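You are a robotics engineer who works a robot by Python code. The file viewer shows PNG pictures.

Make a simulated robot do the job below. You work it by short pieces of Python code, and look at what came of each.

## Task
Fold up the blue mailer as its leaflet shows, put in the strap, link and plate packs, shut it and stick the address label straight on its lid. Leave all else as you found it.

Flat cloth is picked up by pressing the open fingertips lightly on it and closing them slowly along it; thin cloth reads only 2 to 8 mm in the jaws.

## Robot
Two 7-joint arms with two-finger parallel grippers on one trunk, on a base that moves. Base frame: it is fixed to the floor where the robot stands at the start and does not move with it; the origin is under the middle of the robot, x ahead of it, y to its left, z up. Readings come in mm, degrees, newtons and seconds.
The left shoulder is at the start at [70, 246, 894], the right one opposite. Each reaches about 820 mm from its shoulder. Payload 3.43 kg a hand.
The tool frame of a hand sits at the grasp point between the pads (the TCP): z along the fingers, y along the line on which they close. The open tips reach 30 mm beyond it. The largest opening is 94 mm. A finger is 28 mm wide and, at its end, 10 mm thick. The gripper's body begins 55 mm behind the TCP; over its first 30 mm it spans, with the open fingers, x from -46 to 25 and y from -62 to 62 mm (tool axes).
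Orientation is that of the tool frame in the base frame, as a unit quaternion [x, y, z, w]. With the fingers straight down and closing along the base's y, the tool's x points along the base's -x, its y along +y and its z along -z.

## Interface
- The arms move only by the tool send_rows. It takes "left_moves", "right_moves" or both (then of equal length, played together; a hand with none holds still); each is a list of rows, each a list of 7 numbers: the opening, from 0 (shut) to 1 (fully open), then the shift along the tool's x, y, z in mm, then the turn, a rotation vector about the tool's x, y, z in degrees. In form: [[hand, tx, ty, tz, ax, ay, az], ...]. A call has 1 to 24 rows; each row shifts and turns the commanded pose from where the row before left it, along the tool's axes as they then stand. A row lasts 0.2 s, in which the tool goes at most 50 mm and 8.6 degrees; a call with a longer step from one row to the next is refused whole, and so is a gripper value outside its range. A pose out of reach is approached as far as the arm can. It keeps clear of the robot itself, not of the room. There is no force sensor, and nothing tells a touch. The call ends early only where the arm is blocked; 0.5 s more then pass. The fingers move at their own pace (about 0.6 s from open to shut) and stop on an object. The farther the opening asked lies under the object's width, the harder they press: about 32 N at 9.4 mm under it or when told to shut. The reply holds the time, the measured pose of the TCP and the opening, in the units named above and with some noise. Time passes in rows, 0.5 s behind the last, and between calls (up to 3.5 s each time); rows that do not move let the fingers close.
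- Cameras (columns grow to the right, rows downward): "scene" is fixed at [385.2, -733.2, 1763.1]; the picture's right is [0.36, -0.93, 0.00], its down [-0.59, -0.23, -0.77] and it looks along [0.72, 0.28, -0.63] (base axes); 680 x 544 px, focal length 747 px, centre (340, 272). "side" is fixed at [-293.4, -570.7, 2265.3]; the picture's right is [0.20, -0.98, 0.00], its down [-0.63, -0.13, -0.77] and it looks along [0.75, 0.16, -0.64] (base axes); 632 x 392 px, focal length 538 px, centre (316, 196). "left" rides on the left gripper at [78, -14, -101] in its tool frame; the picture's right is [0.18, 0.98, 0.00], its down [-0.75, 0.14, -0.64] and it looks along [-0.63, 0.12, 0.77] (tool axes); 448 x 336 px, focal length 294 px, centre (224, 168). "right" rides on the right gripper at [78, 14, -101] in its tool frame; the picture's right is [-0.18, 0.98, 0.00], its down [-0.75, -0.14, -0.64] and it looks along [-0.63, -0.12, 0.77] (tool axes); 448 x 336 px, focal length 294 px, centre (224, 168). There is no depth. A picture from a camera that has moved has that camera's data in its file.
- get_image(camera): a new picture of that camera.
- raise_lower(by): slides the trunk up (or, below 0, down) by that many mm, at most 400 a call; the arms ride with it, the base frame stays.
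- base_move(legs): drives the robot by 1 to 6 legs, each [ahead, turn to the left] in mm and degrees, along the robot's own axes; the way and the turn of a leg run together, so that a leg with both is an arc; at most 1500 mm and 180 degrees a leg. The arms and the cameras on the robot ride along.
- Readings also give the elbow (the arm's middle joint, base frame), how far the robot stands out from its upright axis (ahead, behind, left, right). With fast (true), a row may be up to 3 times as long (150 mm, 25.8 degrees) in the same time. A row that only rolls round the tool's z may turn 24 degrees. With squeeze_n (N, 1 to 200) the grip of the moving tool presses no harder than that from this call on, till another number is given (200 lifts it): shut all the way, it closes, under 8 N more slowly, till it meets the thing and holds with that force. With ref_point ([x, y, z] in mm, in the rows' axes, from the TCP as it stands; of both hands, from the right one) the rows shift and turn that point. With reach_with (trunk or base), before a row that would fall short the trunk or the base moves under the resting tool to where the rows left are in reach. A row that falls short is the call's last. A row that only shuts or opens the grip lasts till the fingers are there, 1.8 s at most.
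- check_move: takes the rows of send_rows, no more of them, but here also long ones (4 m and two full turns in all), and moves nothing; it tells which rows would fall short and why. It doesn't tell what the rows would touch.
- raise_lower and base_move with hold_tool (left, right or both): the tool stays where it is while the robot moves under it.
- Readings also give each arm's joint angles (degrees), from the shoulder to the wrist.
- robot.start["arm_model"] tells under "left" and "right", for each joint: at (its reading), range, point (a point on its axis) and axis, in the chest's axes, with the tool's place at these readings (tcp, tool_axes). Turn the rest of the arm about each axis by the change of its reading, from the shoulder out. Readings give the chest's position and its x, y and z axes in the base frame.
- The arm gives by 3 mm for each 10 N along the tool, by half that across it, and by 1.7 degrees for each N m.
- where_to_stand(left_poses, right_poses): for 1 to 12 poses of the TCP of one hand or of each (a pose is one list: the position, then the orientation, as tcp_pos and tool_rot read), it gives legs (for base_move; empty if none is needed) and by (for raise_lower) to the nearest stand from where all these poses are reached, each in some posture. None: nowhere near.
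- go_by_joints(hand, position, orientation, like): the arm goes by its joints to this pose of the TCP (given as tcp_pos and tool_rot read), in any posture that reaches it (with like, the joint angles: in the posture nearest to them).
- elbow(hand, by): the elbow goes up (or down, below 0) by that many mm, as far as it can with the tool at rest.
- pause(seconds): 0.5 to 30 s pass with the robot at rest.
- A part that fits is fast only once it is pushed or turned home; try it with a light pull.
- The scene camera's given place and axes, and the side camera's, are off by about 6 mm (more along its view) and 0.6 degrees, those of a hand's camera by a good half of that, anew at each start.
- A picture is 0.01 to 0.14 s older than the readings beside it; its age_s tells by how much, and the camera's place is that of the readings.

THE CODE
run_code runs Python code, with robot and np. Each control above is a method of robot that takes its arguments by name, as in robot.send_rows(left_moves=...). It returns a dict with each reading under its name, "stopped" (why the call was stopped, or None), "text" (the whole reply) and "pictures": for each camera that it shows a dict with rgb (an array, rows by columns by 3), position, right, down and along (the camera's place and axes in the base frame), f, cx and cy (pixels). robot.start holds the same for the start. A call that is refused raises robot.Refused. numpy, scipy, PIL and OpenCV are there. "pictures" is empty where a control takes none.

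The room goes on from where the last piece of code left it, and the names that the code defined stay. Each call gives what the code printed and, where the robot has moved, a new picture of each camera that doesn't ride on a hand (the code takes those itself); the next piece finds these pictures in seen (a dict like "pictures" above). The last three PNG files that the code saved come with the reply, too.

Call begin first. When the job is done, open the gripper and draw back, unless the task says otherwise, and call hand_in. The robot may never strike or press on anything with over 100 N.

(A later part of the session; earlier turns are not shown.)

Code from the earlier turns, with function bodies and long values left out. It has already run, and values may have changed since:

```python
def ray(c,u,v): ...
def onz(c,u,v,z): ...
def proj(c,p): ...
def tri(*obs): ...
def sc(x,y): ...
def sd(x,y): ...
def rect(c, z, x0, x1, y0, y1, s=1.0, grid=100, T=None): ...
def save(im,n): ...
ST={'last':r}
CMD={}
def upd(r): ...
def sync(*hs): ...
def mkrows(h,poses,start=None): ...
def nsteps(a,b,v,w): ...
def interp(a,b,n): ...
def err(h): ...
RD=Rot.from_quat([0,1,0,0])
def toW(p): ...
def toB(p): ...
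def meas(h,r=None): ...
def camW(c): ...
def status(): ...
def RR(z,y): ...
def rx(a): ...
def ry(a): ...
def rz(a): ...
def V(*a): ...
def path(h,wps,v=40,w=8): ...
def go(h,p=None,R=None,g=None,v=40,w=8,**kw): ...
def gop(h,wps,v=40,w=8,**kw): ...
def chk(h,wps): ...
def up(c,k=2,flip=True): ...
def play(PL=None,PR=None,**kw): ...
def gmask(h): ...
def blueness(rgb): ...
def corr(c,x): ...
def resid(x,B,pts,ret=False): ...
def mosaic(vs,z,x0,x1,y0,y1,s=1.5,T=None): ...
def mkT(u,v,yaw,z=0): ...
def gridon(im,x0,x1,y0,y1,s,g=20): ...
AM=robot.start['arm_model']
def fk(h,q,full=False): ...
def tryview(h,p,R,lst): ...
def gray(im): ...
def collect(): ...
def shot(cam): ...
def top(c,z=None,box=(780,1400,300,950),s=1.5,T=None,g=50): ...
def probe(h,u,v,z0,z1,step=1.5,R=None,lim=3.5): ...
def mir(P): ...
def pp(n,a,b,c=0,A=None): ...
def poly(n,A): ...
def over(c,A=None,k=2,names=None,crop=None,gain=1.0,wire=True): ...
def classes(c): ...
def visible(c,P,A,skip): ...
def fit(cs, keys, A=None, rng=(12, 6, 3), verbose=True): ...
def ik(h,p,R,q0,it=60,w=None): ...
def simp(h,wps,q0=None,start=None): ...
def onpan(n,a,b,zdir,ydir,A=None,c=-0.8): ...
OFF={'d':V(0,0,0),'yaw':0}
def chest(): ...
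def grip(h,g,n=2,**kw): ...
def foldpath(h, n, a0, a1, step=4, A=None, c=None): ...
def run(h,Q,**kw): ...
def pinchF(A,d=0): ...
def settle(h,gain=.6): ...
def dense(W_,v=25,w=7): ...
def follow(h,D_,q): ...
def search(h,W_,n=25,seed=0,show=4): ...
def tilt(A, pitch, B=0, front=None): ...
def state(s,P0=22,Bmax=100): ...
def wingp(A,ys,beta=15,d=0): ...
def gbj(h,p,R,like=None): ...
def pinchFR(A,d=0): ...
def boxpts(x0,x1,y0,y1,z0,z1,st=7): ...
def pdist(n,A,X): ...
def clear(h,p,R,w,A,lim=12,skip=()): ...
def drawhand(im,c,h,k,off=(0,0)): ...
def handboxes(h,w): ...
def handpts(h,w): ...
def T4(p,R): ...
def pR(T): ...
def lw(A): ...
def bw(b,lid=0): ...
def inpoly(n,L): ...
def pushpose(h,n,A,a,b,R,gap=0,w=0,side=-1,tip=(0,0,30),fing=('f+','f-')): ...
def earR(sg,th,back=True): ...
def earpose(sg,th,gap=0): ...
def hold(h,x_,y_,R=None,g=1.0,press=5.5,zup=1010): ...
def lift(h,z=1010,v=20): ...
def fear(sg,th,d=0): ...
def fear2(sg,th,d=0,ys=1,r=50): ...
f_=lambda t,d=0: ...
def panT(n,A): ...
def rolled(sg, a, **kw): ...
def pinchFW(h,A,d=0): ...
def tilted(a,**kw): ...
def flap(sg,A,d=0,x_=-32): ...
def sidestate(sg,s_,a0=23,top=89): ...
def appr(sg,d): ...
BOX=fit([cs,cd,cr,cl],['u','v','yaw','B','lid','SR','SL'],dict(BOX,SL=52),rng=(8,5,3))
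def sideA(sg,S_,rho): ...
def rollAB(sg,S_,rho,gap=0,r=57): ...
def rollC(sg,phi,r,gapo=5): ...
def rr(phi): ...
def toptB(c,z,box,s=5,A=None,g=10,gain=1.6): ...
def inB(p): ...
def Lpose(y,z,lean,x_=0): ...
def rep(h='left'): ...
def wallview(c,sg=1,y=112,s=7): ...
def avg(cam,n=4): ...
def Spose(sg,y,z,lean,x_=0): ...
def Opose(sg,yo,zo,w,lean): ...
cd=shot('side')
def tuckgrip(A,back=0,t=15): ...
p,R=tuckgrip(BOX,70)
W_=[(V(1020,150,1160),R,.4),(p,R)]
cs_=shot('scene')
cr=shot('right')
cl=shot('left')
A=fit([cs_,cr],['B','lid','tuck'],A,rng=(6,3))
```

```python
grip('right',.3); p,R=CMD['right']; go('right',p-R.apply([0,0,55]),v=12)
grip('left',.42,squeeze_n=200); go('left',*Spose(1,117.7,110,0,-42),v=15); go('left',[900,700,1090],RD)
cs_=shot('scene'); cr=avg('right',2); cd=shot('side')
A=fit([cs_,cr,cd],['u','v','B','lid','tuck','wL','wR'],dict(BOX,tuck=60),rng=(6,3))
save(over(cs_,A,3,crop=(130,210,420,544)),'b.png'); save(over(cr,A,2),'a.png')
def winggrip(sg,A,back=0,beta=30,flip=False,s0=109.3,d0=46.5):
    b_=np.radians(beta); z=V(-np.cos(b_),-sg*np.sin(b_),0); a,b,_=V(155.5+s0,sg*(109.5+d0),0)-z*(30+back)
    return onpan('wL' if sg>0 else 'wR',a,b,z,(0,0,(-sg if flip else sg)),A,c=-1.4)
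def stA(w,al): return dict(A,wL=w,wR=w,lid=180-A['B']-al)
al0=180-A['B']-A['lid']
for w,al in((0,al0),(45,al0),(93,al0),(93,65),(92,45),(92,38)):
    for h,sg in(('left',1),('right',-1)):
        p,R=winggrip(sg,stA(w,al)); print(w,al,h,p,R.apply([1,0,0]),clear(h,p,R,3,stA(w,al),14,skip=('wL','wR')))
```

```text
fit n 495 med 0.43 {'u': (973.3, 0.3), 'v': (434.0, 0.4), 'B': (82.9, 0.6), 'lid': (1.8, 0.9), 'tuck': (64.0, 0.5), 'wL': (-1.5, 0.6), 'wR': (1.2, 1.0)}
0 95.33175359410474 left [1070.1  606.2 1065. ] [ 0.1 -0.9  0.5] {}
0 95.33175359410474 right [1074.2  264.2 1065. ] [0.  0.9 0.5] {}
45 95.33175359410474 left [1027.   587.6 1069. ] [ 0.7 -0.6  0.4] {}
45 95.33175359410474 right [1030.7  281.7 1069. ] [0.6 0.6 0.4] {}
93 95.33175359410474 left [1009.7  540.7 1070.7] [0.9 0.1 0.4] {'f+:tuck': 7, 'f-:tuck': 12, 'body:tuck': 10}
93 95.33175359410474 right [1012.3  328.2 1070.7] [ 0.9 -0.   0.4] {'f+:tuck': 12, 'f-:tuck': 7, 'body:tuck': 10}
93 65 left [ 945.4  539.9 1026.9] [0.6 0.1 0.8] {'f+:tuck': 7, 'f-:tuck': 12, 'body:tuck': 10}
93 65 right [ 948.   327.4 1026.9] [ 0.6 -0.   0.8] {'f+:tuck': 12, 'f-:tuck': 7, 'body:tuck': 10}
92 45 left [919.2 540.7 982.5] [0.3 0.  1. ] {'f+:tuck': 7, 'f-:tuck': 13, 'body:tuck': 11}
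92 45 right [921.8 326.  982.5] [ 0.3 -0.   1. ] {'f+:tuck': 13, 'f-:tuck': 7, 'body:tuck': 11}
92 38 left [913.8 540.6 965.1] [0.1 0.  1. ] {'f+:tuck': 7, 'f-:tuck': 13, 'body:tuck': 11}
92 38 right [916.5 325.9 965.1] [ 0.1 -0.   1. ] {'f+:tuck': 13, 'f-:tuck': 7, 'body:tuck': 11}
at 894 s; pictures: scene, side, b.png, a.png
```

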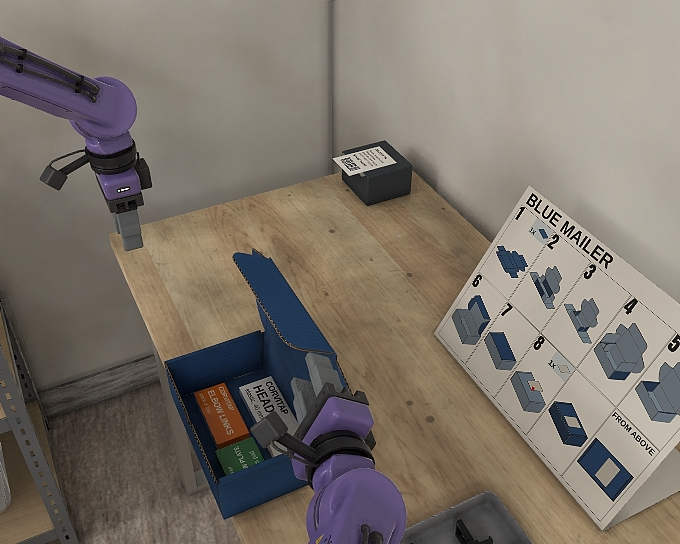

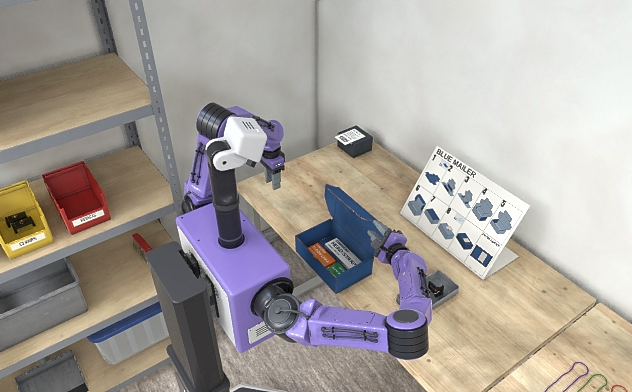

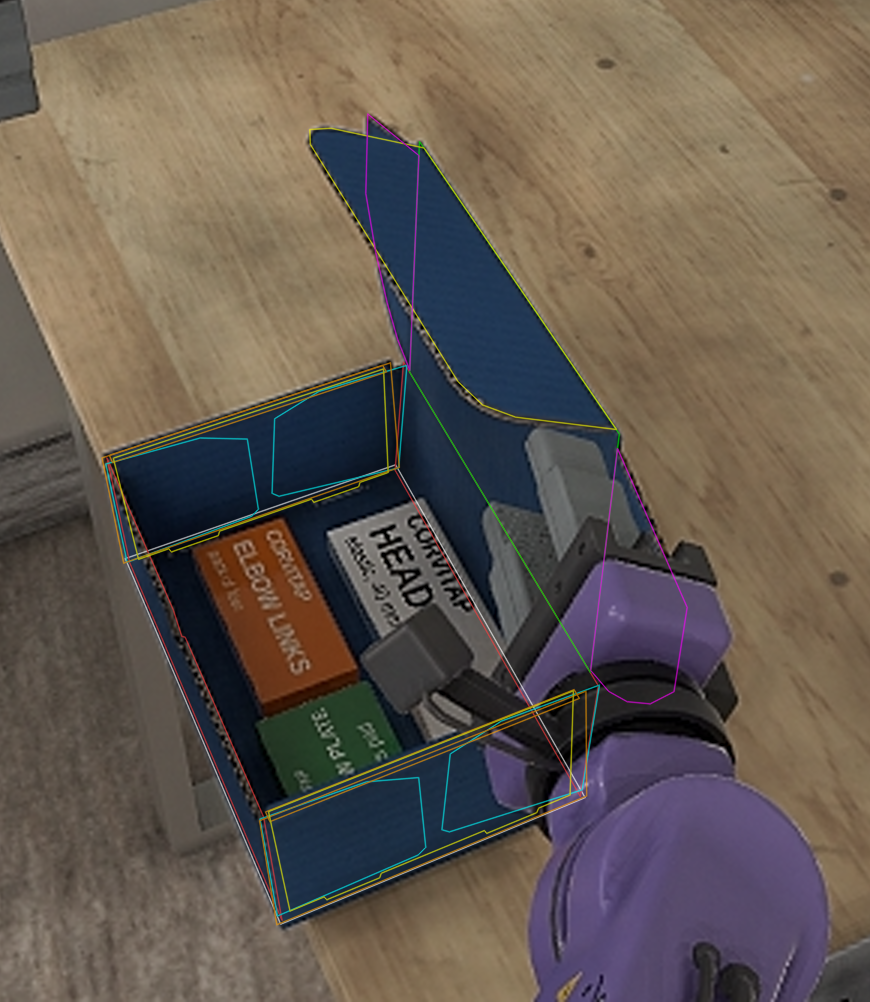

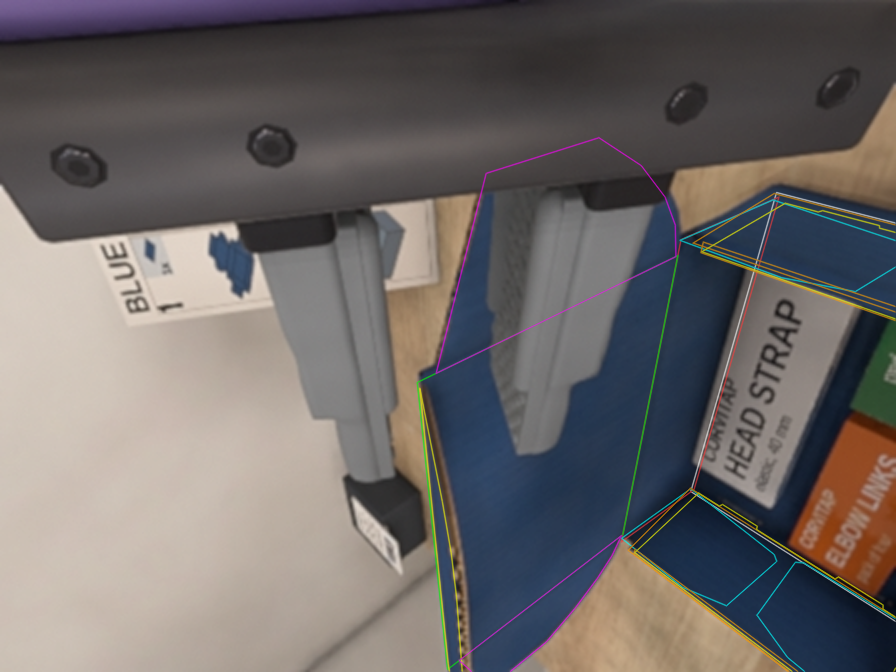

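```python
BOX.update(A); BOX.update(v=433,tuck=63)
go('right',[1000,150,1150],v=25)
def wingway(sg,beta,flip):
    return [winggrip(sg,stA(0,al0),50,beta,flip)]+[winggrip(sg,stA(w,al),0,beta,flip) for w,al in((0,al0),(30,al0),(60,al0),(93,al0),(93,75),(93,55),(92,40))]
for flip in(False,True):
    for w,al in((60,al0),(93,al0),(92,40)):
        p,R=winggrip(1,stA(w,al),0,35,flip); print(flip,w,al,clear('left',p,R,3,stA(w,al),16,skip=('wL','wR')))
    for du in(-90,-50):
        OFF['d']=V(du,0,0)
        for h,sg in(('left',1),('right',-1)):
            print(h,'flip',flip,'du',du); search(h,wingway(sg,35,flip),14,show=2)
OFF['d']=V(0,0,0)
```

```text
False 60 95.33175359410474 {}
False 93 95.33175359410474 {'f+:tuck': 12, 'body:tuck': 12}
False 92 40 {'f+:tuck': 13, 'body:tuck': 13}
left flip False du -90
 margin 3 q0 [113, 24, 25, 33, 39, -113, 121] q1 [123, -19, 3, 131, -17, 113, 155] elb z min 1273
 margin 0 q0 [111, 6, -36, 33, -162, 126, -155] q1 [113, 28, 20, 131, -152, -117, 8] elb z min 1269
right flip False du -90
 margin 0 q0 [117, 6, 23, 42, 164, 95, -114] q1 [120, -23, 31, 114, -1, 110, 129] elb z min 1287
left flip False du -50
 margin 0 q0 [127, 30, 18, 57, 32, -99, 113] q1 [122, -21, 5, 137, -20, 123, 151] elb z min 1310
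 margin 0 q0 [126, 32, 24, 57, 26, -99, 116] q1 [122, -23, 5, 137, -18, 122, 154] elb z min 1309
right flip False du -50
 margin 0 q0 [127, 12, 27, 63, 164, 82, -108] q1 [119, -23, 35, 119, -5, 120, 124] elb z min 1298
True 60 95.33175359410474 {}
True 93 95.33175359410474 {'f-:tuck': 12, 'body:tuck': 12}
True 92 40 {'f-:tuck': 13, 'body:tuck': 13}
left flip True du -90
 margin 3 q0 [112, 25, 30, 33, 34, -113, -58] q1 [123, -20, 3, 131, -17, 112, -24] elb z min 1270
 margin 0 q0 [114, 21, 16, 33, 48, -114, -61] q1 [121, -6, 7, 131, -28, 117, -39] elb z min 1278
right flip True du -90
 margin 0 q0 [111, 13, 48, 42, 15, -95, -48] q1 [89, 11, 54, 114, -138, -127, 172] elb z min 1173
 margin 0 q0 [103, 18, 72, 42, -7, -99, -39] q1 [89, 11, 54, 114, -138, -127, 172] elb z min 1173
left flip True du -50
 margin 0 q0 [128, 25, 10, 57, 40, -100, -70] q1 [121, -14, 7, 137, -27, 126, -37] elb z min 1312
 margin 0 q0 [126, 33, 26, 57, 25, -99, -63] q1 [122, -23, 5, 137, -19, 122, -27] elb z min 1309
right flip True du -50
 margin 0 q0 [120, 21, 44, 63, 12, -83, -51] q1 [81, 15, 58, 119, -139, -138, 172] elb z min 1135
 margin 0 q0 [109, 28, 68, 63, -10, -89, -38] q1 [81, 15, 58, 119, -139, -138, 172] elb z min 1135
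at 896 s; pictures: scene, side
```

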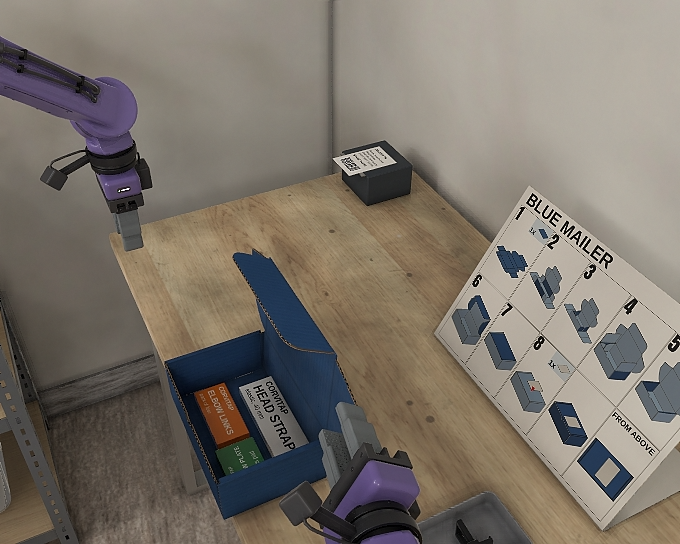

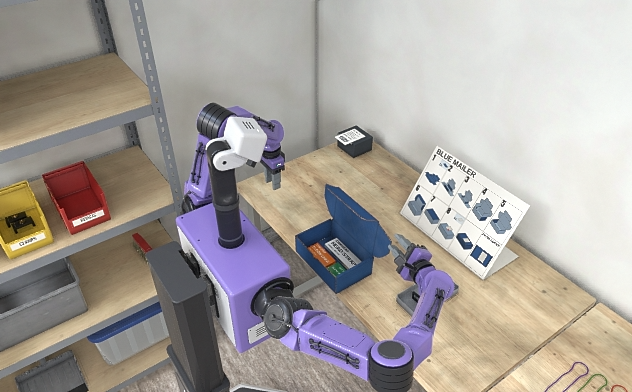

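```python
print(AM['left']['range'],AM['right']['range'])
import io,contextlib,time
def best(h,W_,n=10):
    with contextlib.redirect_stdout(io.StringIO()): r=search(h,W_,n)
    return r
def wingway(sg,beta,flip,a0=76,a1=42):
    return [winggrip(sg,stA(0,a0),45,beta,flip)]+[winggrip(sg,stA(w,al),0,beta,flip) for w,al in((0,a0),(30,a0),(60,a0),(93,a0),(93,58),(92,a1))]
t=time.time()
for du in(-170,-130):
  for dz in(-120,-50,20):
    OFF['d']=V(du,0,dz)
    for flip in(False,True):
        out=[]
        for h,sg in(('left',1),('right',-1)):
            r=best(h,wingway(sg,35,flip),8)
            out.append((round(r[0][0]),np.round(r[0][1][0]).astype(int).tolist(),np.round(r[0][1][-1]).astype(int).tolist()) if r else None)
        print(du,dz,flip,out)
OFF['d']=V(0,0,0); print(time.time()-t)
```

```text
[[-66.0, 170.0], [-23.0, 147.0], [-147.0, 147.0], [2.0, 144.0], [-164.0, 164.0], [-164.0, 164.0], [-172.0, 172.0]] [[-66.0, 170.0], [-23.0, 147.0], [-147.0, 147.0], [2.0, 144.0], [-164.0, 164.0], [-164.0, 164.0], [-172.0, 172.0]]
-170 -120 False [(1, [129, 19, 7, 39, 50, -101, 105], [145, 14, 14, 129, -14, 80, 138]), None]
-170 -120 True [(9, [113, 36, 73, 39, -8, -106, -55], [132, 43, 31, 129, -155, -83, 154]), (0, [122, 16, 51, 47, 6, -83, -55], [134, -6, 39, 111, -120, -86, 172])]
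-170 -50 False [(18, [128, 20, 5, 50, 48, -88, 93], [129, 18, 16, 124, -25, 91, 131]), None]
-170 -50 True [(11, [122, 35, 39, 50, 11, -87, -73], [134, -12, 4, 124, -12, 86, -20]), (0, [111, 24, 69, 55, -18, -77, -52], [116, 0, 41, 107, -128, -98, 172])]
-170 20 False [(25, [124, 21, 4, 54, 47, -79, 84], [108, 32, 28, 116, -40, 96, 116]), (0, [125, 0, 7, 59, -163, 66, -127], [116, -23, 24, 99, -121, -91, 10])]
-170 20 True [(17, [116, 37, 41, 54, 5, -78, -79], [119, -6, 5, 116, -19, 96, -29]), (0, [114, 21, 48, 59, -3, -63, -68], [116, -23, 24, 99, 6, 91, -44])]
-130 -120 False [(0, [142, 19, 0, 60, 50, -92, 96], [149, 10, 12, 137, -15, 85, 140]), None]
-130 -120 True [(7, [120, 47, 69, 60, -12, -98, -52], [130, 50, 33, 137, -155, -89, 151]), (0, [131, 23, 47, 65, 3, -74, -56], [130, 1, 46, 118, -118, -99, 172])]
-130 -50 False [(11, [139, 20, -2, 67, 49, -81, 86], [130, 22, 17, 132, -31, 99, 124]), (0, [139, 0, 7, 72, -163, 68, -126], [134, -23, 32, 114, -114, -90, 11])]
-130 -50 True [(9, [132, 42, 34, 67, 6, -79, -74], [136, -14, 5, 132, -13, 93, -21]), (0, [139, 0, 7, 72, -163, 68, 54], [110, 5, 48, 114, -127, -111, 172])]
-130 20 False [(17, [134, 21, -2, 70, 48, -73, 77], [107, 36, 28, 123, -47, 103, 110]), (2, [133, 3, 11, 75, -162, 57, -127], [116, -21, 28, 106, -117, -100, 14])]
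-130 20 True [(15, [125, 45, 36, 70, 0, -71, -79], [120, -8, 5, 123, -21, 105, -31]), (0, [121, 26, 44, 75, -6, -54, -68], [117, -23, 27, 106, 3, 99, -46])]
14.490902662277222
at 896 s; pictures: none, as the robot has not moved
```

```python
for d_ in((-150,0,20),(-150,0,65),(-150,90,20)):
    OFF['d']=V(*d_)
    for flip in(False,True):
        print(d_,flip); search('right',wingway(-1,35,flip)[::-1],40,show=3)
OFF['d']=V(0,0,0)
```

```text
(-150, 0, 20) False
 margin 38 q0 [69, 21, 75, 103, -52, 105, 75] q1 [86, 32, 103, 68, 83, 81, -86] elb z min 1104
 margin 38 q0 [69, 21, 74, 103, -52, 105, 75] q1 [86, 32, 102, 68, 83, 81, -86] elb z min 1105
 margin 38 q0 [69, 21, 74, 103, -52, 105, 75] q1 [86, 32, 102, 68, 83, 81, -86] elb z min 1106
(-150, 0, 20) True
 margin 12 q0 [88, 13, 56, 103, -148, -109, 160] q1 [96, 32, 86, 68, -40, -73, -46] elb z min 1184
 margin 7 q0 [92, 10, 52, 103, -144, -110, 165] q1 [98, 32, 82, 68, -38, -71, -48] elb z min 1202
 margin 7 q0 [92, 9, 51, 103, -143, -110, 165] q1 [98, 32, 82, 68, -37, -71, -48] elb z min 1204
(-150, 0, 65) False
 margin 42 q0 [58, 20, 79, 96, -59, 99, 77] q1 [81, 32, 102, 68, 82, 77, -87] elb z min 1105
 margin 42 q0 [62, 20, 76, 96, -57, 101, 78] q1 [83, 32, 100, 68, 85, 75, -86] elb z min 1117
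 margin 42 q0 [63, 19, 74, 96, -56, 102, 80] q1 [84, 32, 98, 68, 87, 75, -86] elb z min 1124
(-150, 0, 65) True
 margin 12 q0 [101, -11, 31, 96, -15, 105, -61] q1 [125, -3, 3, 68, 61, -60, -103] elb z min 1285
 margin 10 q0 [81, 11, 55, 96, -154, -108, 161] q1 [94, 32, 81, 68, -40, -66, -51] elb z min 1194
 margin 6 q0 [84, 8, 50, 96, -149, -109, 166] q1 [97, 32, 77, 68, -37, -64, -53] elb z min 1211
(-150, 90, 20) False
 margin 28 q0 [60, 40, 83, 113, -56, 93, 76] q1 [87, 41, 102, 67, 87, 86, -97] elb z min 1089
 margin 28 q0 [65, 39, 78, 113, -54, 95, 79] q1 [89, 41, 97, 67, 91, 83, -97] elb z min 1106
 margin 28 q0 [66, 39, 77, 113, -54, 95, 79] q1 [90, 41, 97, 67, 91, 83, -97] elb z min 1108
(-150, 90, 20) True
 margin 26 q0 [112, 3, 27, 113, -22, 104, -57] q1 [130, 7, 1, 67, 56, -70, -100] elb z min 1295
 margin 26 q0 [112, 3, 27, 113, -22, 104, -57] q1 [130, 7, 1, 67, 55, -69, -100] elb z min 1296
 margin 24 q0 [113, 1, 26, 113, -20, 103, -55] q1 [130, 9, 4, 67, 52, -68, -99] elb z min 1300
at 896 s; pictures: none, as the robot has not moved
```

```python
def wingway(sg,beta=35,flip=False,a1=44):
    return [winggrip(sg,stA(0,al0),40,beta,flip)]+[winggrip(sg,stA(w,al),0,beta,flip) for w,al in((0,al0),(30,al0),(60,al0),(93,al0),(93,75),(93,58),(92,a1))]
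for d_ in((-90,0,60),(-65,0,60)):
    OFF['d']=V(*d_)
    for h,sg in(('left',1),('right',-1)):
      for flip in((False,True) if sg>0 else (False,)):
        print(d_,h,flip); r=best(h,wingway(sg,35,flip)[::-1],40); c_,C_=chest(); seen_=[]
        for mg,Q in r:
            Q=np.array(Q); key=(np.sign(Q[0,5]),np.sign(Q[-1,5]))
            if seen_.count(key)>=2: continue
            seen_.append(key); el=np.array([c_+C_@fk(h,q,True)[2][3] for q in Q])
            print('  mg',round(mg),'start',np.round(Q[-1]).astype(int).tolist(),'end',np.round(Q[0]).astype(int).tolist(),'min|q6|',round(np.abs(Q[:,5]).min()),'elb v',round(el[:,1].min()),round(el[:,1].max()),'u',round(el[:,0].min()),round(el[:,0].max()))
OFF['d']=V(0,0,0)
```

```text
(-90, 0, 60) left False
  mg 13 start [102, 33, 56, 38, 121, 105, -124] end [106, 26, 20, 125, -49, 114, 114] min|q6| 40 elb v 698 800 u 670 760
  mg 13 start [101, 33, 57, 38, 119, 105, -124] end [104, 31, 23, 125, -51, 112, 110] min|q6| 43 elb v 717 803 u 668 753
  mg 2 start [111, 20, 10, 38, 49, -103, 108] end [114, -11, 4, 125, -23, 113, 148] min|q6| 6 elb v 480 675 u 672 768
  mg 0 start [109, 7, -25, 38, -164, 112, -150] end [106, 26, 20, 125, -153, -114, 9] min|q6| 8 elb v 472 697 u 671 777
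  mg 0 start [109, 7, -25, 38, -164, 112, -150] end [114, -23, 0, 125, -124, -108, 49] min|q6| 4 elb v 467 670 u 673 777
(-90, 0, 60) left True
  mg 4 start [110, 22, 17, 38, 42, -103, -70] end [114, -14, 3, 125, -21, 112, -30] min|q6| 6 elb v 488 688 u 673 765
  mg 2 start [110, 21, 12, 38, 47, -103, -71] end [114, -12, 4, 125, -23, 113, -31] min|q6| 6 elb v 482 677 u 672 767
(-90, 0, 60) right False
  mg 31 start [82, 19, 109, 45, 75, 104, -97] end [66, 20, 69, 108, -59, 116, 73] min|q6| 82 elb v -38 33 u 743 776
  mg 31 start [82, 19, 108, 45, 75, 104, -97] end [67, 20, 68, 108, -59, 116, 73] min|q6| 82 elb v -39 33 u 743 776
(-65, 0, 60) left False
  mg 9 start [107, 40, 54, 53, 122, 97, -118] end [106, 24, 18, 129, -52, 121, 112] min|q6| 40 elb v 689 811 u 678 789
  mg 9 start [106, 41, 56, 53, 120, 98, -117] end [103, 31, 22, 129, -56, 119, 107] min|q6| 44 elb v 721 815 u 677 776
  mg 4 start [119, 24, 11, 53, 40, -94, 104] end [113, -14, 4, 129, -23, 118, 148] min|q6| 11 elb v 489 694 u 684 790
  mg 0 start [117, 6, -23, 53, -164, 105, -151] end [105, 26, 19, 129, -151, -120, 12] min|q6| 13 elb v 471 699 u 682 791
  mg 0 start [117, 6, -23, 53, -164, 105, -151] end [114, -23, 1, 129, -120, -115, 53] min|q6| 7 elb v 467 679 u 686 791
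(-65, 0, 60) left True
  mg 6 start [117, 28, 20, 53, 31, -94, -73] end [113, -17, 3, 129, -21, 117, -29] min|q6| 9 elb v 494 715 u 686 786
  mg 2 start [119, 20, 3, 53, 50, -96, -80] end [113, -13, 5, 129, -25, 119, -34] min|q6| 12 elb v 479 677 u 683 793
(-65, 0, 60) right False
  mg 28 start [79, 25, 111, 58, 74, 102, -90] end [67, 19, 66, 111, -63, 123, 70] min|q6| 84 elb v -51 23 u 759 795
  mg 28 start [79, 25, 111, 58, 74, 102, -90] end [67, 19, 66, 111, -63, 123, 70] min|q6| 83 elb v -51 23 u 759 795
at 896 s; pictures: none, as the robot has not moved
```

```python
go('right',[930,60,1150],v=25)
r=upd(robot.raise_lower(by=60)); sync(); r=upd(robot.base_move(legs=[[-88,0]])); sync(); status()
def jpath(h,q1,n=8):
    q0=np.array(ST['last'][h+'_joint angles'],float); c,C=chest()
    for t in np.linspace(0,1,n+1):
        q=q0+(np.array(q1)-q0)*t; tp,Rt,P_,A_=fk(h,q,True); Rw=C@Rt
        print(np.round(c+C@tp).astype(int),'z',np.round(Rw[:,2],1),'cam',np.round(c+C@tp+Rw@V(87,0,-108)).astype(int),'elb',np.round(c+C@P_[3]).astype(int),'wr',np.round(c+C@P_[5]).astype(int))
PRE={}
for h,sg,q0 in(('left',1,[102,33,56,38,121,105,-124]),('right',-1,[82,19,109,45,75,104,-97])):
    p,R=winggrip(sg,stA(0,al0),40,35); q,e=ik(h,p,R,q0)
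    p2=p+V(-150,sg*70,50)
    for t in np.linspace(0,1,8): q,e=ik(h,p+(p2-p)*t,R,q)
    PRE[h]=(p2,R,q); print(h,p,p2,np.round(q),e); jpath(h,q)
```

```text
left [ 809.2  700.5 1149.8] w 39.3 err [0. 0. 0.] [0. 0. 0.] q [170, -7, -25, 124, 30, -58, -17] elb [ 573.1  561.1 1530.5]
right [ 836.1   58.  1210.9] w 27.5 err [0. 0. 0.] [0. 0. 0.] q [146, 108, 39, 118, -4, -75, 66] elb [ 474.  -191.4 1181.6]
base [429.4 337.6] -0.4 chest [ 423.7  337.3 1252.3] t 900.0
left [1072.7  631.4 1096.2] [ 922.7  701.4 1146.2] [ 129.   70.   48.   86.  106.  102. -111.] 4.144084278430523e-05
[ 808  701 1149] z [-0. -0. -1.] cam [ 721  702 1257] elb [ 573  561 1532] wr [ 808  702 1339]
[ 904  649 1130] z [ 0.3 -0.2 -0.9] cam [ 788  664 1204] elb [ 599  605 1524] wr [ 845  680 1308]
[ 982  616 1136] z [ 0.6 -0.2 -0.8] cam [ 849  622 1175] elb [ 621  648 1507] wr [ 875  658 1286]
[1036  615 1148] z [ 0.7 -0.1 -0.7] cam [ 901  592 1168] elb [ 638  690 1483] wr [ 899  642 1276]
[1061  641 1149] z [ 0.7  0.  -0.7] cam [ 938  581 1173] elb [ 648  729 1453] wr [ 919  639 1276]
[1053  675 1135] z [ 0.6  0.1 -0.8] cam [ 958  587 1185] elb [ 650  765 1419] wr [ 935  653 1282]
[1019  696 1116] z [ 0.4  0.  -0.9] cam [ 961  606 1205] elb [ 643  797 1383] wr [ 946  687 1291]
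[ 971  700 1115] z [ 0.1 -0.2 -1. ] cam [ 953  638 1237] elb [ 627  825 1347] wr [ 948  740 1299]
[ 923  701 1146] z [-0.1 -0.6 -0.8] cam [ 936  692 1284] elb [ 602  847 1313] wr [ 936  810 1301]
right [1077.5  239.1 1096.2] [ 927.5  169.1 1146.2] [ 74.  54. 118.  98.  80. 103. -78.] 1.2135962625142905e-05
[ 836   59 1211] z [ 0.2  1.  -0.1] cam [ 740  -24 1268] elb [ 471 -191 1182] wr [ 795 -125 1236]
[ 895   40 1276] z [0.5 0.9 0.1] cam [ 775  -22 1307] elb [ 482 -198 1215] wr [ 807 -128 1263]
[ 956   17 1321] z [0.7 0.7 0.2] cam [ 821  -11 1340] elb [ 503 -200 1243] wr [ 826 -117 1286]
[1011   -3 1336] z [0.9 0.5 0.2] cam [ 875    6 1362] elb [ 531 -198 1263] wr [ 848  -95 1305]
[1053   -9 1316] z [ 1.   0.3 -0. ] cam [ 929   28 1365] elb [ 563 -191 1273] wr [ 872  -66 1317]
[1072    7 1266] z [ 0.9  0.2 -0.3] cam [ 971   57 1346] elb [ 597 -180 1273] wr [ 894  -31 1321]
[1057   49 1204] z [ 0.8  0.2 -0.6] cam [ 988   97 1314] elb [ 629 -166 1262] wr [ 913    4 1320]
[1005  110 1155] z [ 0.4  0.4 -0.8] cam [ 975  143 1287] elb [ 658 -148 1242] wr [ 930   35 1313]
[ 927  169 1146] z [-0.1  0.6 -0.8] cam [ 940  179 1284] elb [ 680 -128 1213] wr [ 943   60 1301]
at 900 s; pictures: scene, side
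```

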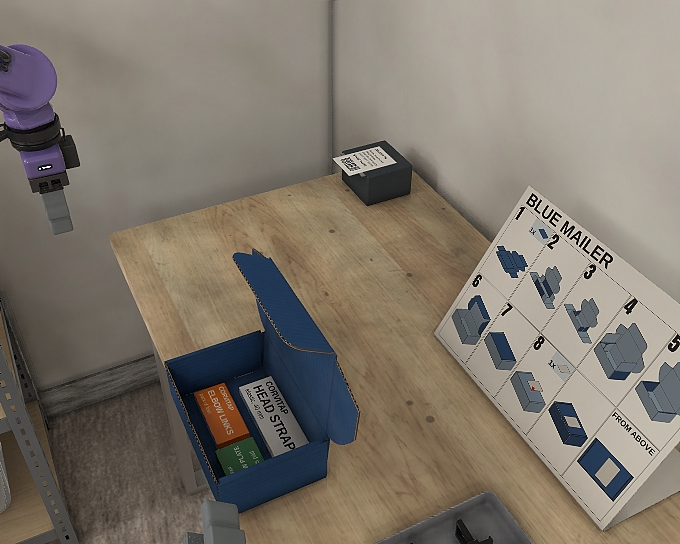

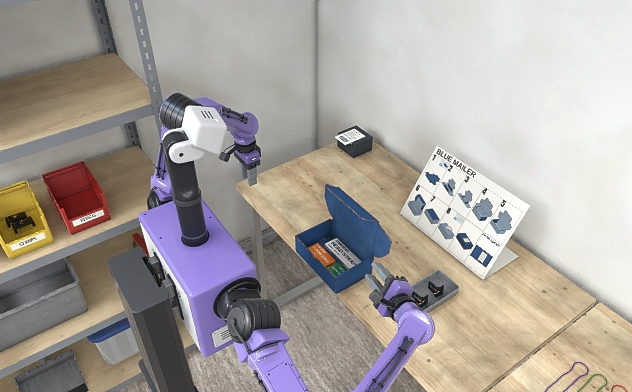

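```python
p,R=winggrip(1,stA(0,al0),40,35); q,e=ik('left',p,R,[108,30,40,38,135,108,-135]); p2=p+V(-70,25,75)
for t in np.linspace(0,1,8): q,e=ik('left',p+(p2-p)*t,R,q)
PRE['left']=(p2,R,q); print(np.round(q),e); jpath('left',q)
go('left',[800,700,1190],v=25)
gbj('right',*PRE['right']); gbj('left',*PRE['left']); status()
for h,sg in(('left',1),('right',-1)):
    print(h,chk(h,wingway(sg))['text']); simp(h,wingway(sg))
```

```text
[ 129.   44.   34.   66.  131.   99. -119.] 1.0113785597640993e-05
[ 808  701 1149] z [-0. -0. -1.] cam [ 721  702 1257] elb [ 573  561 1532] wr [ 808  702 1339]
[ 922  661 1149] z [ 0.4 -0.1 -0.9] cam [ 801  670 1218] elb [ 599  589 1524] wr [ 853  683 1325]
[1013  641 1170] z [ 0.6 -0.1 -0.8] cam [ 877  637 1199] elb [ 624  618 1512] wr [ 891  664 1315]
[1074  651 1191] z [ 0.8  0.  -0.6] cam [ 940  614 1197] elb [ 645  645 1494] wr [ 925  650 1309]
[1100  680 1194] z [ 0.8  0.2 -0.6] cam [ 984  604 1201] elb [ 662  673 1474] wr [ 954  645 1309]
[1094  706 1173] z [ 0.6  0.3 -0.7] cam [1008  603 1209] elb [ 675  699 1450] wr [ 978  652 1314]
[1065  708 1145] z [ 0.4  0.2 -0.9] cam [1017  605 1224] elb [ 683  725 1424] wr [ 998  674 1320]
[1030  684 1138] z [ 0.1 -0.1 -1. ] cam [1018  614 1257] elb [ 686  749 1397] wr [1011  712 1325]
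[1003  656 1171] z [-0.1 -0.6 -0.8] cam [1016  647 1309] elb [ 683  772 1370] wr [1016  765 1326]
left [1003.2  656.1 1171.7] w 39.3 err [0. 0. 0.] [0. 0. 0.] q [130, 45, 34, 67, 131, 98, -118] elb [ 684.4  771.3 1373.5]
right [ 927.1  170.2 1145.8] w 27.5 err [-0.3  2.5 -1.3] [-0.2  0.2  0.2] q [76, 55, 115, 99, 82, 101, -76] elb [ 678.2 -133.4 1219.8]
base [429.6 337.5] -0.4 chest [ 428.5  337.4 1252.3] t 908.9
left every row is in reach
[1073, 631, 1096] q [107, 30, 39, 40, 137, 101, -126] e 0.0 elb [756, 711, 1307]
[1070, 608, 1064] q [106, 30, 40, 45, 139, 94, -122] e 0.0 elb [757, 711, 1300]
[1038, 599, 1067] q [125, 43, 31, 82, 142, 54, -73] e 0.0 elb [698, 769, 1358]
[1015, 576, 1069] q [141, 30, 14, 103, 145, 23, -22] e 0.0 elb [682, 721, 1433]
[1007, 541, 1070] q [147, -6, 4, 108, 161, 11, 24] e 0.0 elb [682, 549, 1477]
[962, 540, 1043] q [147, -23, -3, 127, 164, -35, 54] e 0.16 elb [668, 471, 1461]
[933, 540, 1010] q [-5, 37, 147, 132, 164, -70, -104] e 0.522 elb [506, 744, 1010]
[918, 541, 977] q [-8, 44, 145, 126, 147, -59, -81] e 0.1 elb [495, 773, 1032]
right every row is in reach
[1077, 239, 1096] q [83, 20, 106, 46, 77, 103, -96] e 0.0 elb [777, 18, 1227]
[1074, 262, 1064] q [80, 17, 107, 46, 77, 98, -94] e 0.0 elb [778, 29, 1210]
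[1042, 270, 1067] q [73, 32, 110, 81, 64, 81, -39] e 0.0 elb [749, -39, 1187]
[1019, 293, 1069] q [75, 31, 105, 95, 40, 84, 8] e 0.0 elb [751, -37, 1191]
[1010, 328, 1070] q [81, 18, 97, 90, 21, 104, 40] e 0.0 elb [778, 28, 1212]
[965, 328, 1043] q [78, 23, 87, 109, -5, 103, 60] e 0.0 elb [768, 1, 1195]
[936, 327, 1010] q [77, 21, 72, 113, -32, 110, 73] e 0.0 elb [767, 10, 1181]
[920, 326, 977] q [75, 16, 60, 108, -54, 120, 78] e 0.0 elb [768, 33, 1164]
at 909 s; pictures: scene, side
```

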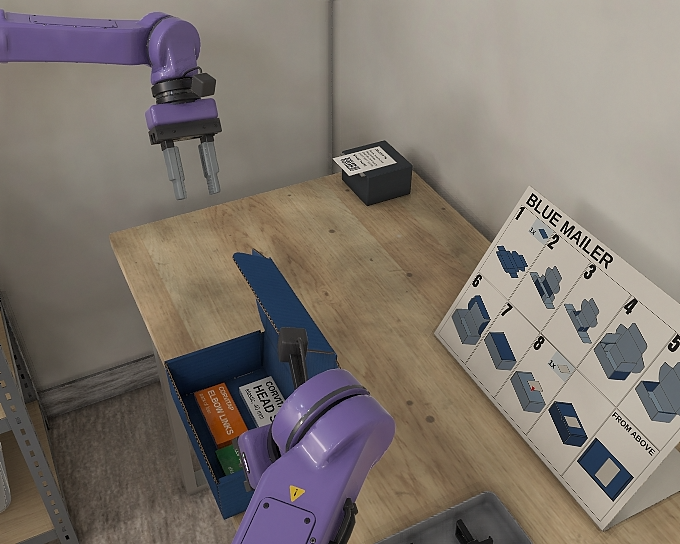

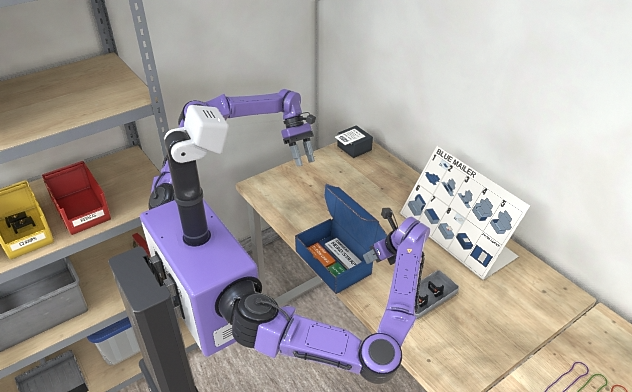

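```python
go('left',*winggrip(1,stA(0,al0),45,35),.32,v=20); go('right',*winggrip(-1,stA(0,al0),90,35),.32,v=25); go('right',*winggrip(-1,stA(0,al0),45,35),v=15)
settle('left'); settle('right')
cl,cr,cs_=avg('left',2),avg('right',2),shot('scene')
A=fit([cl,cr,cs_],['u','v','yaw','B','lid','tuck','wL','wR'],BOX,rng=(6,3))
A1=fit([cl],['v','lid','wL'],A,rng=(6,3)); A2=fit([cr],['v','lid','wR'],A,rng=(6,3))
save(np.hstack([over(cl,A,2),over(cr,A,2)]),'a.png'); status()
```

```text
fit n 263 med 0.29 {'u': (972.8, 0.2), 'v': (434.7, 0.4), 'yaw': (0.5, 0.1), 'B': (82.4, 0.3), 'lid': (2.3, 0.4), 'tuck': (64.3, 0.5), 'wL': (-0.4, 0.5), 'wR': (1.6, 0.5)}
fit n 48 med 0.18 {'v': (433.8, 0.3), 'lid': (1.0, 4.3), 'wL': (0.5, 3.2)}
fit n 55 med 0.24 {'v': (431.7, 0.4), 'lid': (2.2, 0.5), 'wR': (1.8, 0.7)}
left [1073.3  633.9 1099. ] w 30.1 err [ 0.3 -0.3 -1.3] [ 0.   0.  -0.1] q [107, 30, 40, 39, 135, 102, -127] elb [ 751.5  712.9 1306.1]
right [1078.1  235.6 1101. ] w 30.1 err [ 0.2 -0.6  0.7] [ 0.1 -0.   0.3] q [84, 19, 105, 45, 79, 103, -97] elb [ 777.6   21.2 1232.3]
base [429.6 337.5] -0.4 chest [ 428.6  337.4 1252.3] t 915.1
at 915 s; pictures: scene, side, a.png
```

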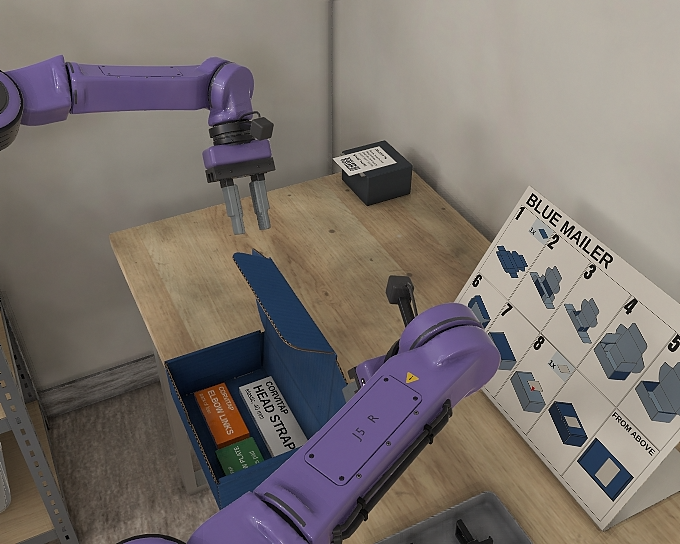

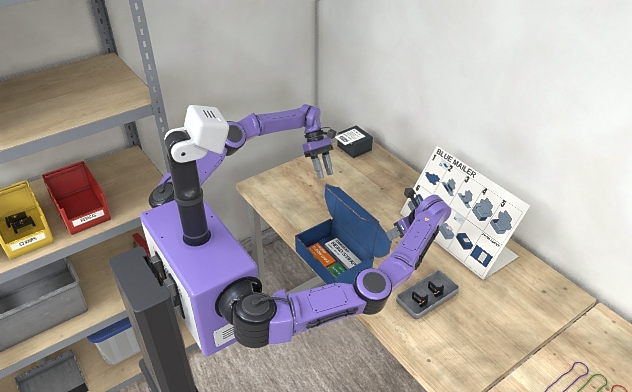

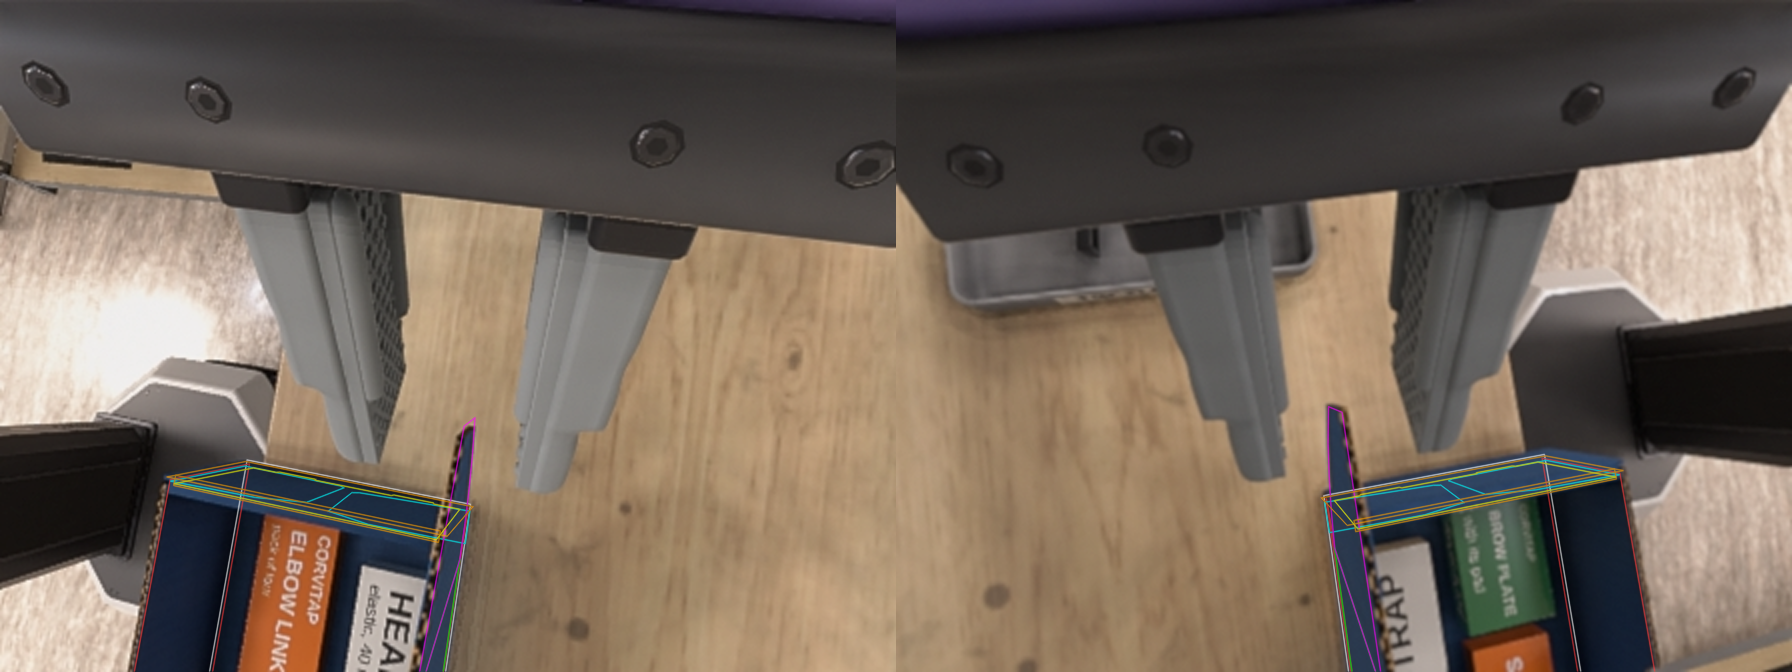

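```python
A.update(v=432.8); BOX.update(A); al0=180-A['B']-A['lid']
def both(fl,fr): return play(PL=fl,PR=fr)
def wg(sg,w,al,back=0): return winggrip(sg,stA(w,al),back,35)
both(path('left',[wg(1,0,al0)],8),path('right',[wg(-1,1.5,al0)],8)[:len(path('left',[wg(1,0,al0)],8))]) if len(path('left',[wg(1,0,al0)],8))==len(path('right',[wg(-1,1.5,al0)],8)) else (go('left',*wg(1,0,al0),v=8),go('right',*wg(-1,1.5,al0),v=8))
settle('left'); settle('right'); print(err('left'),err('right'))
r=play(PL=[(*CMD['left'],0)]*2,PR=[(*CMD['right'],0)]*2,squeeze_n=200); print(r['left_grip_width'],r['right_grip_width'],err('left'),err('right'))
def wmove(ws,als):
    r=both([(*wg(1,w,al),0) for w,al in zip(ws,als)],[(*wg(-1,w,al),0) for w,al in zip(ws,als)]); status(); return r
wmove(np.linspace(0,48,17)[1:],[al0]*16)
A3=stA(48,al0); save(np.hstack([over(shot('left'),A3,2),over(shot('right'),A3,2)]),'a.png')
```

```text
(array([-0.3, -0.3,  0.2]), array([0. , 0.1, 0.1])) (array([-0.2, -0.3, -0.1]), array([-0.2,  0.3, -0. ]))
2.0 1.8 (array([-0.5, -0.2,  0. ]), array([0.1, 0.2, 0.1])) (array([-0.1, -0.1,  0.3]), array([-0.3,  0.3, -0.2]))
left [1024.5  584.3 1068.4] w 1.9 err [ 0.8 -1.2  0.5] [-0.1 -0.3  0.1] q [134, 41, 24, 96, 136, 36, -40] elb [ 677.5  762.9 1388.9]
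right [1027.4  282.3 1066.7] w 1.8 err [ 0.9  1.2 -1.2] [-0.1 -0.1  0. ] q [73, 33, 108, 91, 50, 80, -10] elb [ 744.6  -45.8 1189.6]
base [429.6 337.5] -0.4 chest [ 427.4  335.7 1252. ] t 922.5
at 923 s; pictures: scene, side, a.png
```

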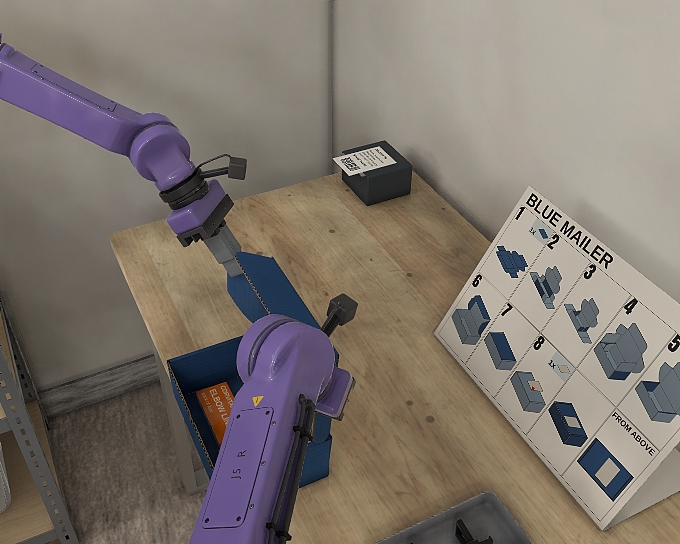

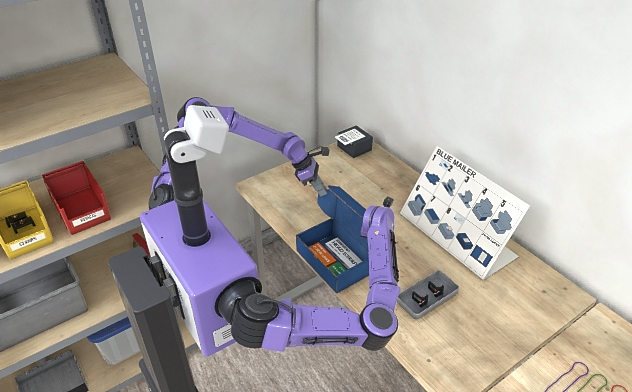

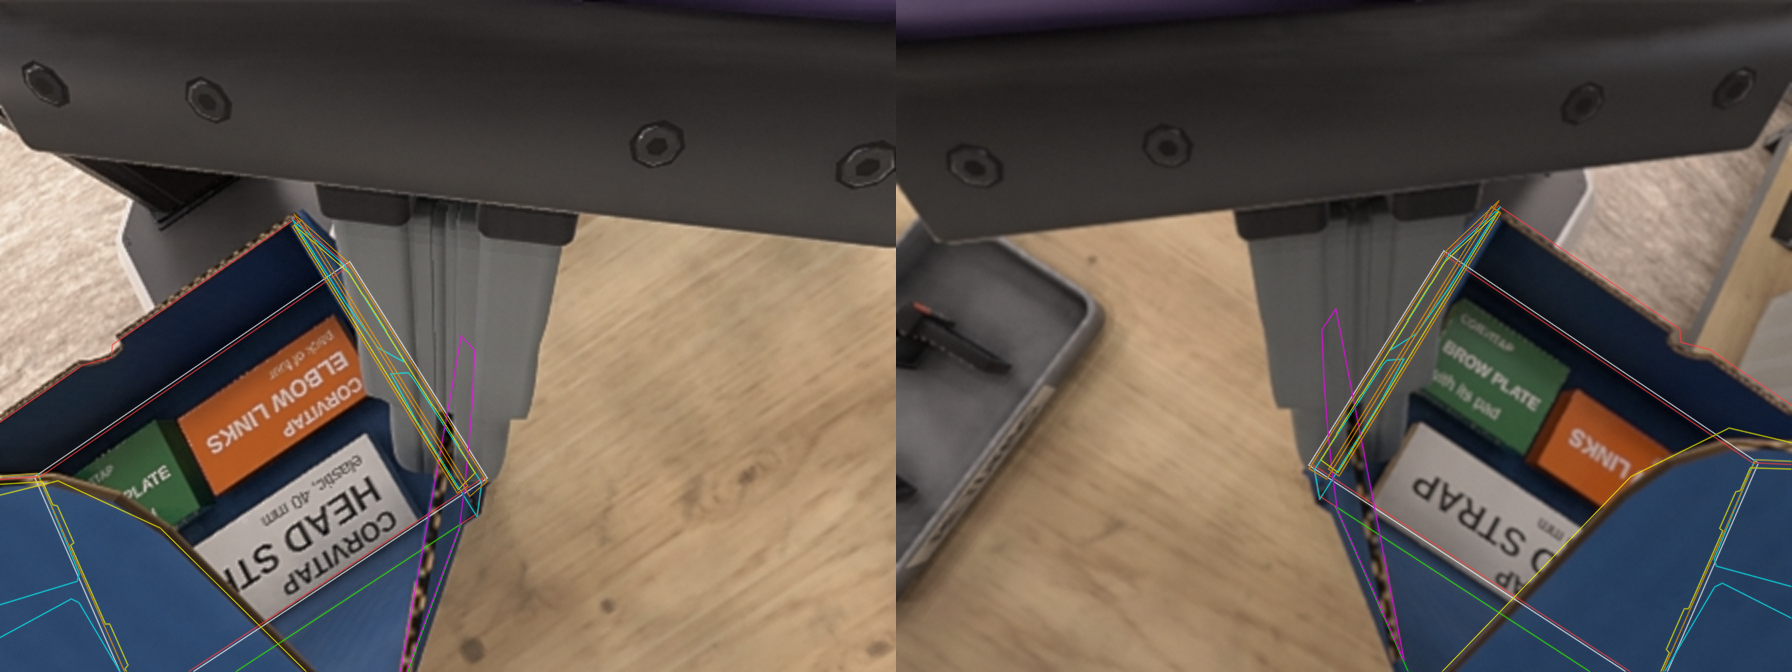

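```python
q=np.array([104,31,23,125,-51,112,110.]); c_,C_=chest(); prev=wg(1,92,44)
for w,al in((92,44),(93,55),(93,65),(93,75),(93,85),(93,al0),(80,al0),(65,al0),(48,al0)):
    b=wg(1,w,al)
    for p,R,_ in interp((*prev,0),(*b,0),6): q,e=ik('left',p,R,q)
    prev=b; print(w,al,np.round(q).astype(int),np.round(c_+C_@fk('left',q,True)[2][3]))
wmove(np.linspace(48,70,8)[1:],[al0]*7)
```

```text
92 44 [104  31  23 126 -52 113 110] [ 753.  719. 1287.]
93 55 [114  38  27 131 -31  92 111] [ 726.  749. 1323.]
93 65 [122  43  30 131  -9  76 106] [ 703.  767. 1346.]
93 75 [127  44  33 127  16  63  96] [ 690.  769. 1366.]
93 85 [131  41  36 119  42  55  80] [ 690.  758. 1383.]
93 95.31731959219371 [130  37  39 108  68  55  59] [ 701.  741. 1388.]
80 95.31731959219371 [130  44  38 108  74  48  40] [ 684.  770. 1375.]
65 95.31731959219371 [127  51  41 104  87  44  11] [ 671.  794. 1353.]
48 95.31731959219371 [120  55  48  96 104  49 -27] [ 670.  805. 1326.]
left [1011.4  564.7 1068.8] w 1.9 err [ 0.1  0.3 -0.2] [-0.1 -0.4 -0. ] q [144, 22, 11, 106, 140, 16, 0] elb [ 684.1  685.  1455.3]
right [1014.8  301.6 1069.7] w 1.8 err [ 1.  -0.3  0.7] [-0.2  0.1 -0.3] q [75, 28, 104, 95, 31, 90, 19] elb [ 756.1  -19.9 1190.3]
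base [429.6 337.5] -0.4 chest [ 427.5  335.5 1252.4] t 924.6
at 925 s; pictures: scene, side
```

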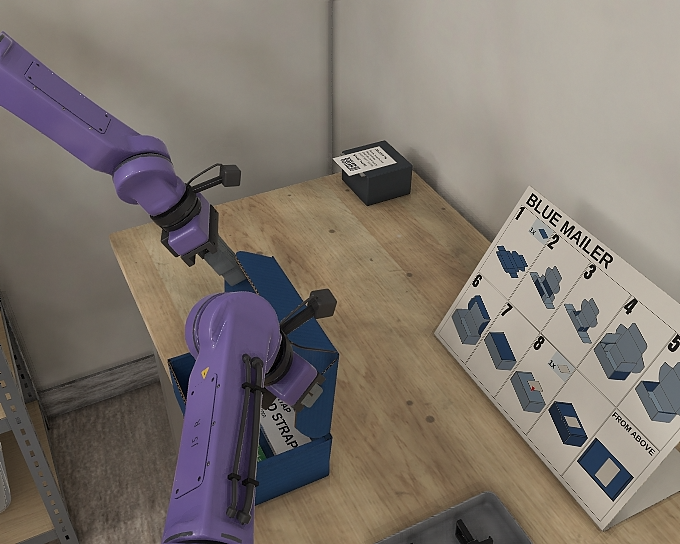

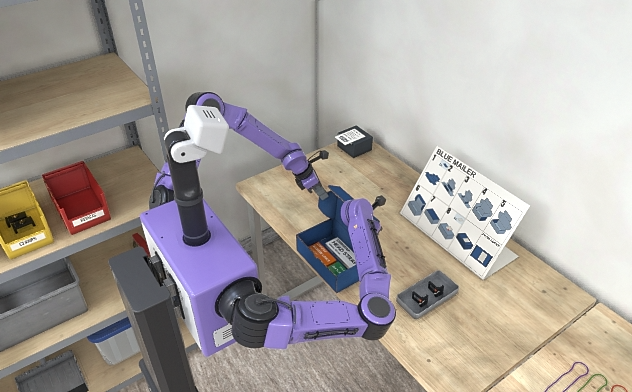

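```python
for by in(-20,-30,-35):
    r=upd(robot.elbow(hand='left',by=by)); print(r['stopped'],err('left'),np.round(r['left_joint angles']))
status()
wmove(np.linspace(70,93,9)[1:],[al0]*8)
A3=stA(93,al0); save(np.hstack([over(shot('left'),A3,2),over(shot('right'),A3,2)]),'a.png')
W_=[wg(1,93,al) for al in(85,75,65,55,44)]; print(chk('left',W_)['text']); simp('left',W_)
```

```text
None (array([ 0.2,  0.5, -0.3]), array([-0.1, -0.3, -0.1])) [142.  28.  16. 106. 118.  22.  14.]
None (array([ 0.1,  0.5, -0.2]), array([-0. , -0.3, -0.1])) [138.  38.  24. 106.  99.  30.  22.]
None (array([ 0.1,  0.5, -0.2]), array([-0. , -0.3, -0.1])) [132.  45.  34. 106.  87.  39.  23.]
left [1011.5  565.  1068.8] w 1.9 err [ 0.1  0.5 -0.2] [-0.  -0.3 -0.1] q [132, 45, 34, 106, 87, 39, 23] elb [ 676.5  774.3 1379.9]
right [1015.   301.8 1067.9] w 1.8 err [ 1.2 -0.  -1.1] [-0.  -0.2 -0.2] q [75, 28, 104, 95, 31, 90, 19] elb [ 756.8  -23.4 1193. ]
base [429.6 337.5] -0.4 chest [ 426.9  337.1 1254.4] t 927.5
left [1008.   538.8 1070.6] w 1.9 err [ 0.2 -0.4  1.2] [-0.  -0.5  0.1] q [134, 32, 33, 108, 72, 48, 63] elb [ 700.8  724.1 1414.5]
right [1011.   327.8 1069.2] w 1.8 err [ 1.2  0.8 -0.2] [-0.2 -0.3 -0.4] q [80, 17, 98, 89, 19, 104, 40] elb [ 776.2   26.6 1210.9]
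base [429.6 337.5] -0.4 chest [ 426.7  337.1 1254.4] t 929.7
every row is in reach
[984, 539, 1058] q [136, 34, 29, 119, 45, 48, 89] e 0.0 elb [692, 731, 1414]
[963, 539, 1043] q [132, 36, 27, 127, 17, 58, 106] e 0.0 elb [696, 741, 1398]
[945, 539, 1025] q [126, 35, 24, 131, -8, 74, 115] e 0.001 elb [713, 737, 1377]
[930, 539, 1003] q [118, 29, 21, 130, -28, 93, 120] e 0.0 elb [741, 713, 1351]
[918, 538, 977] q [107, 20, 18, 125, -45, 116, 119] e 0.001 elb [770, 670, 1310]
at 930 s; pictures: scene, side, a.png
```

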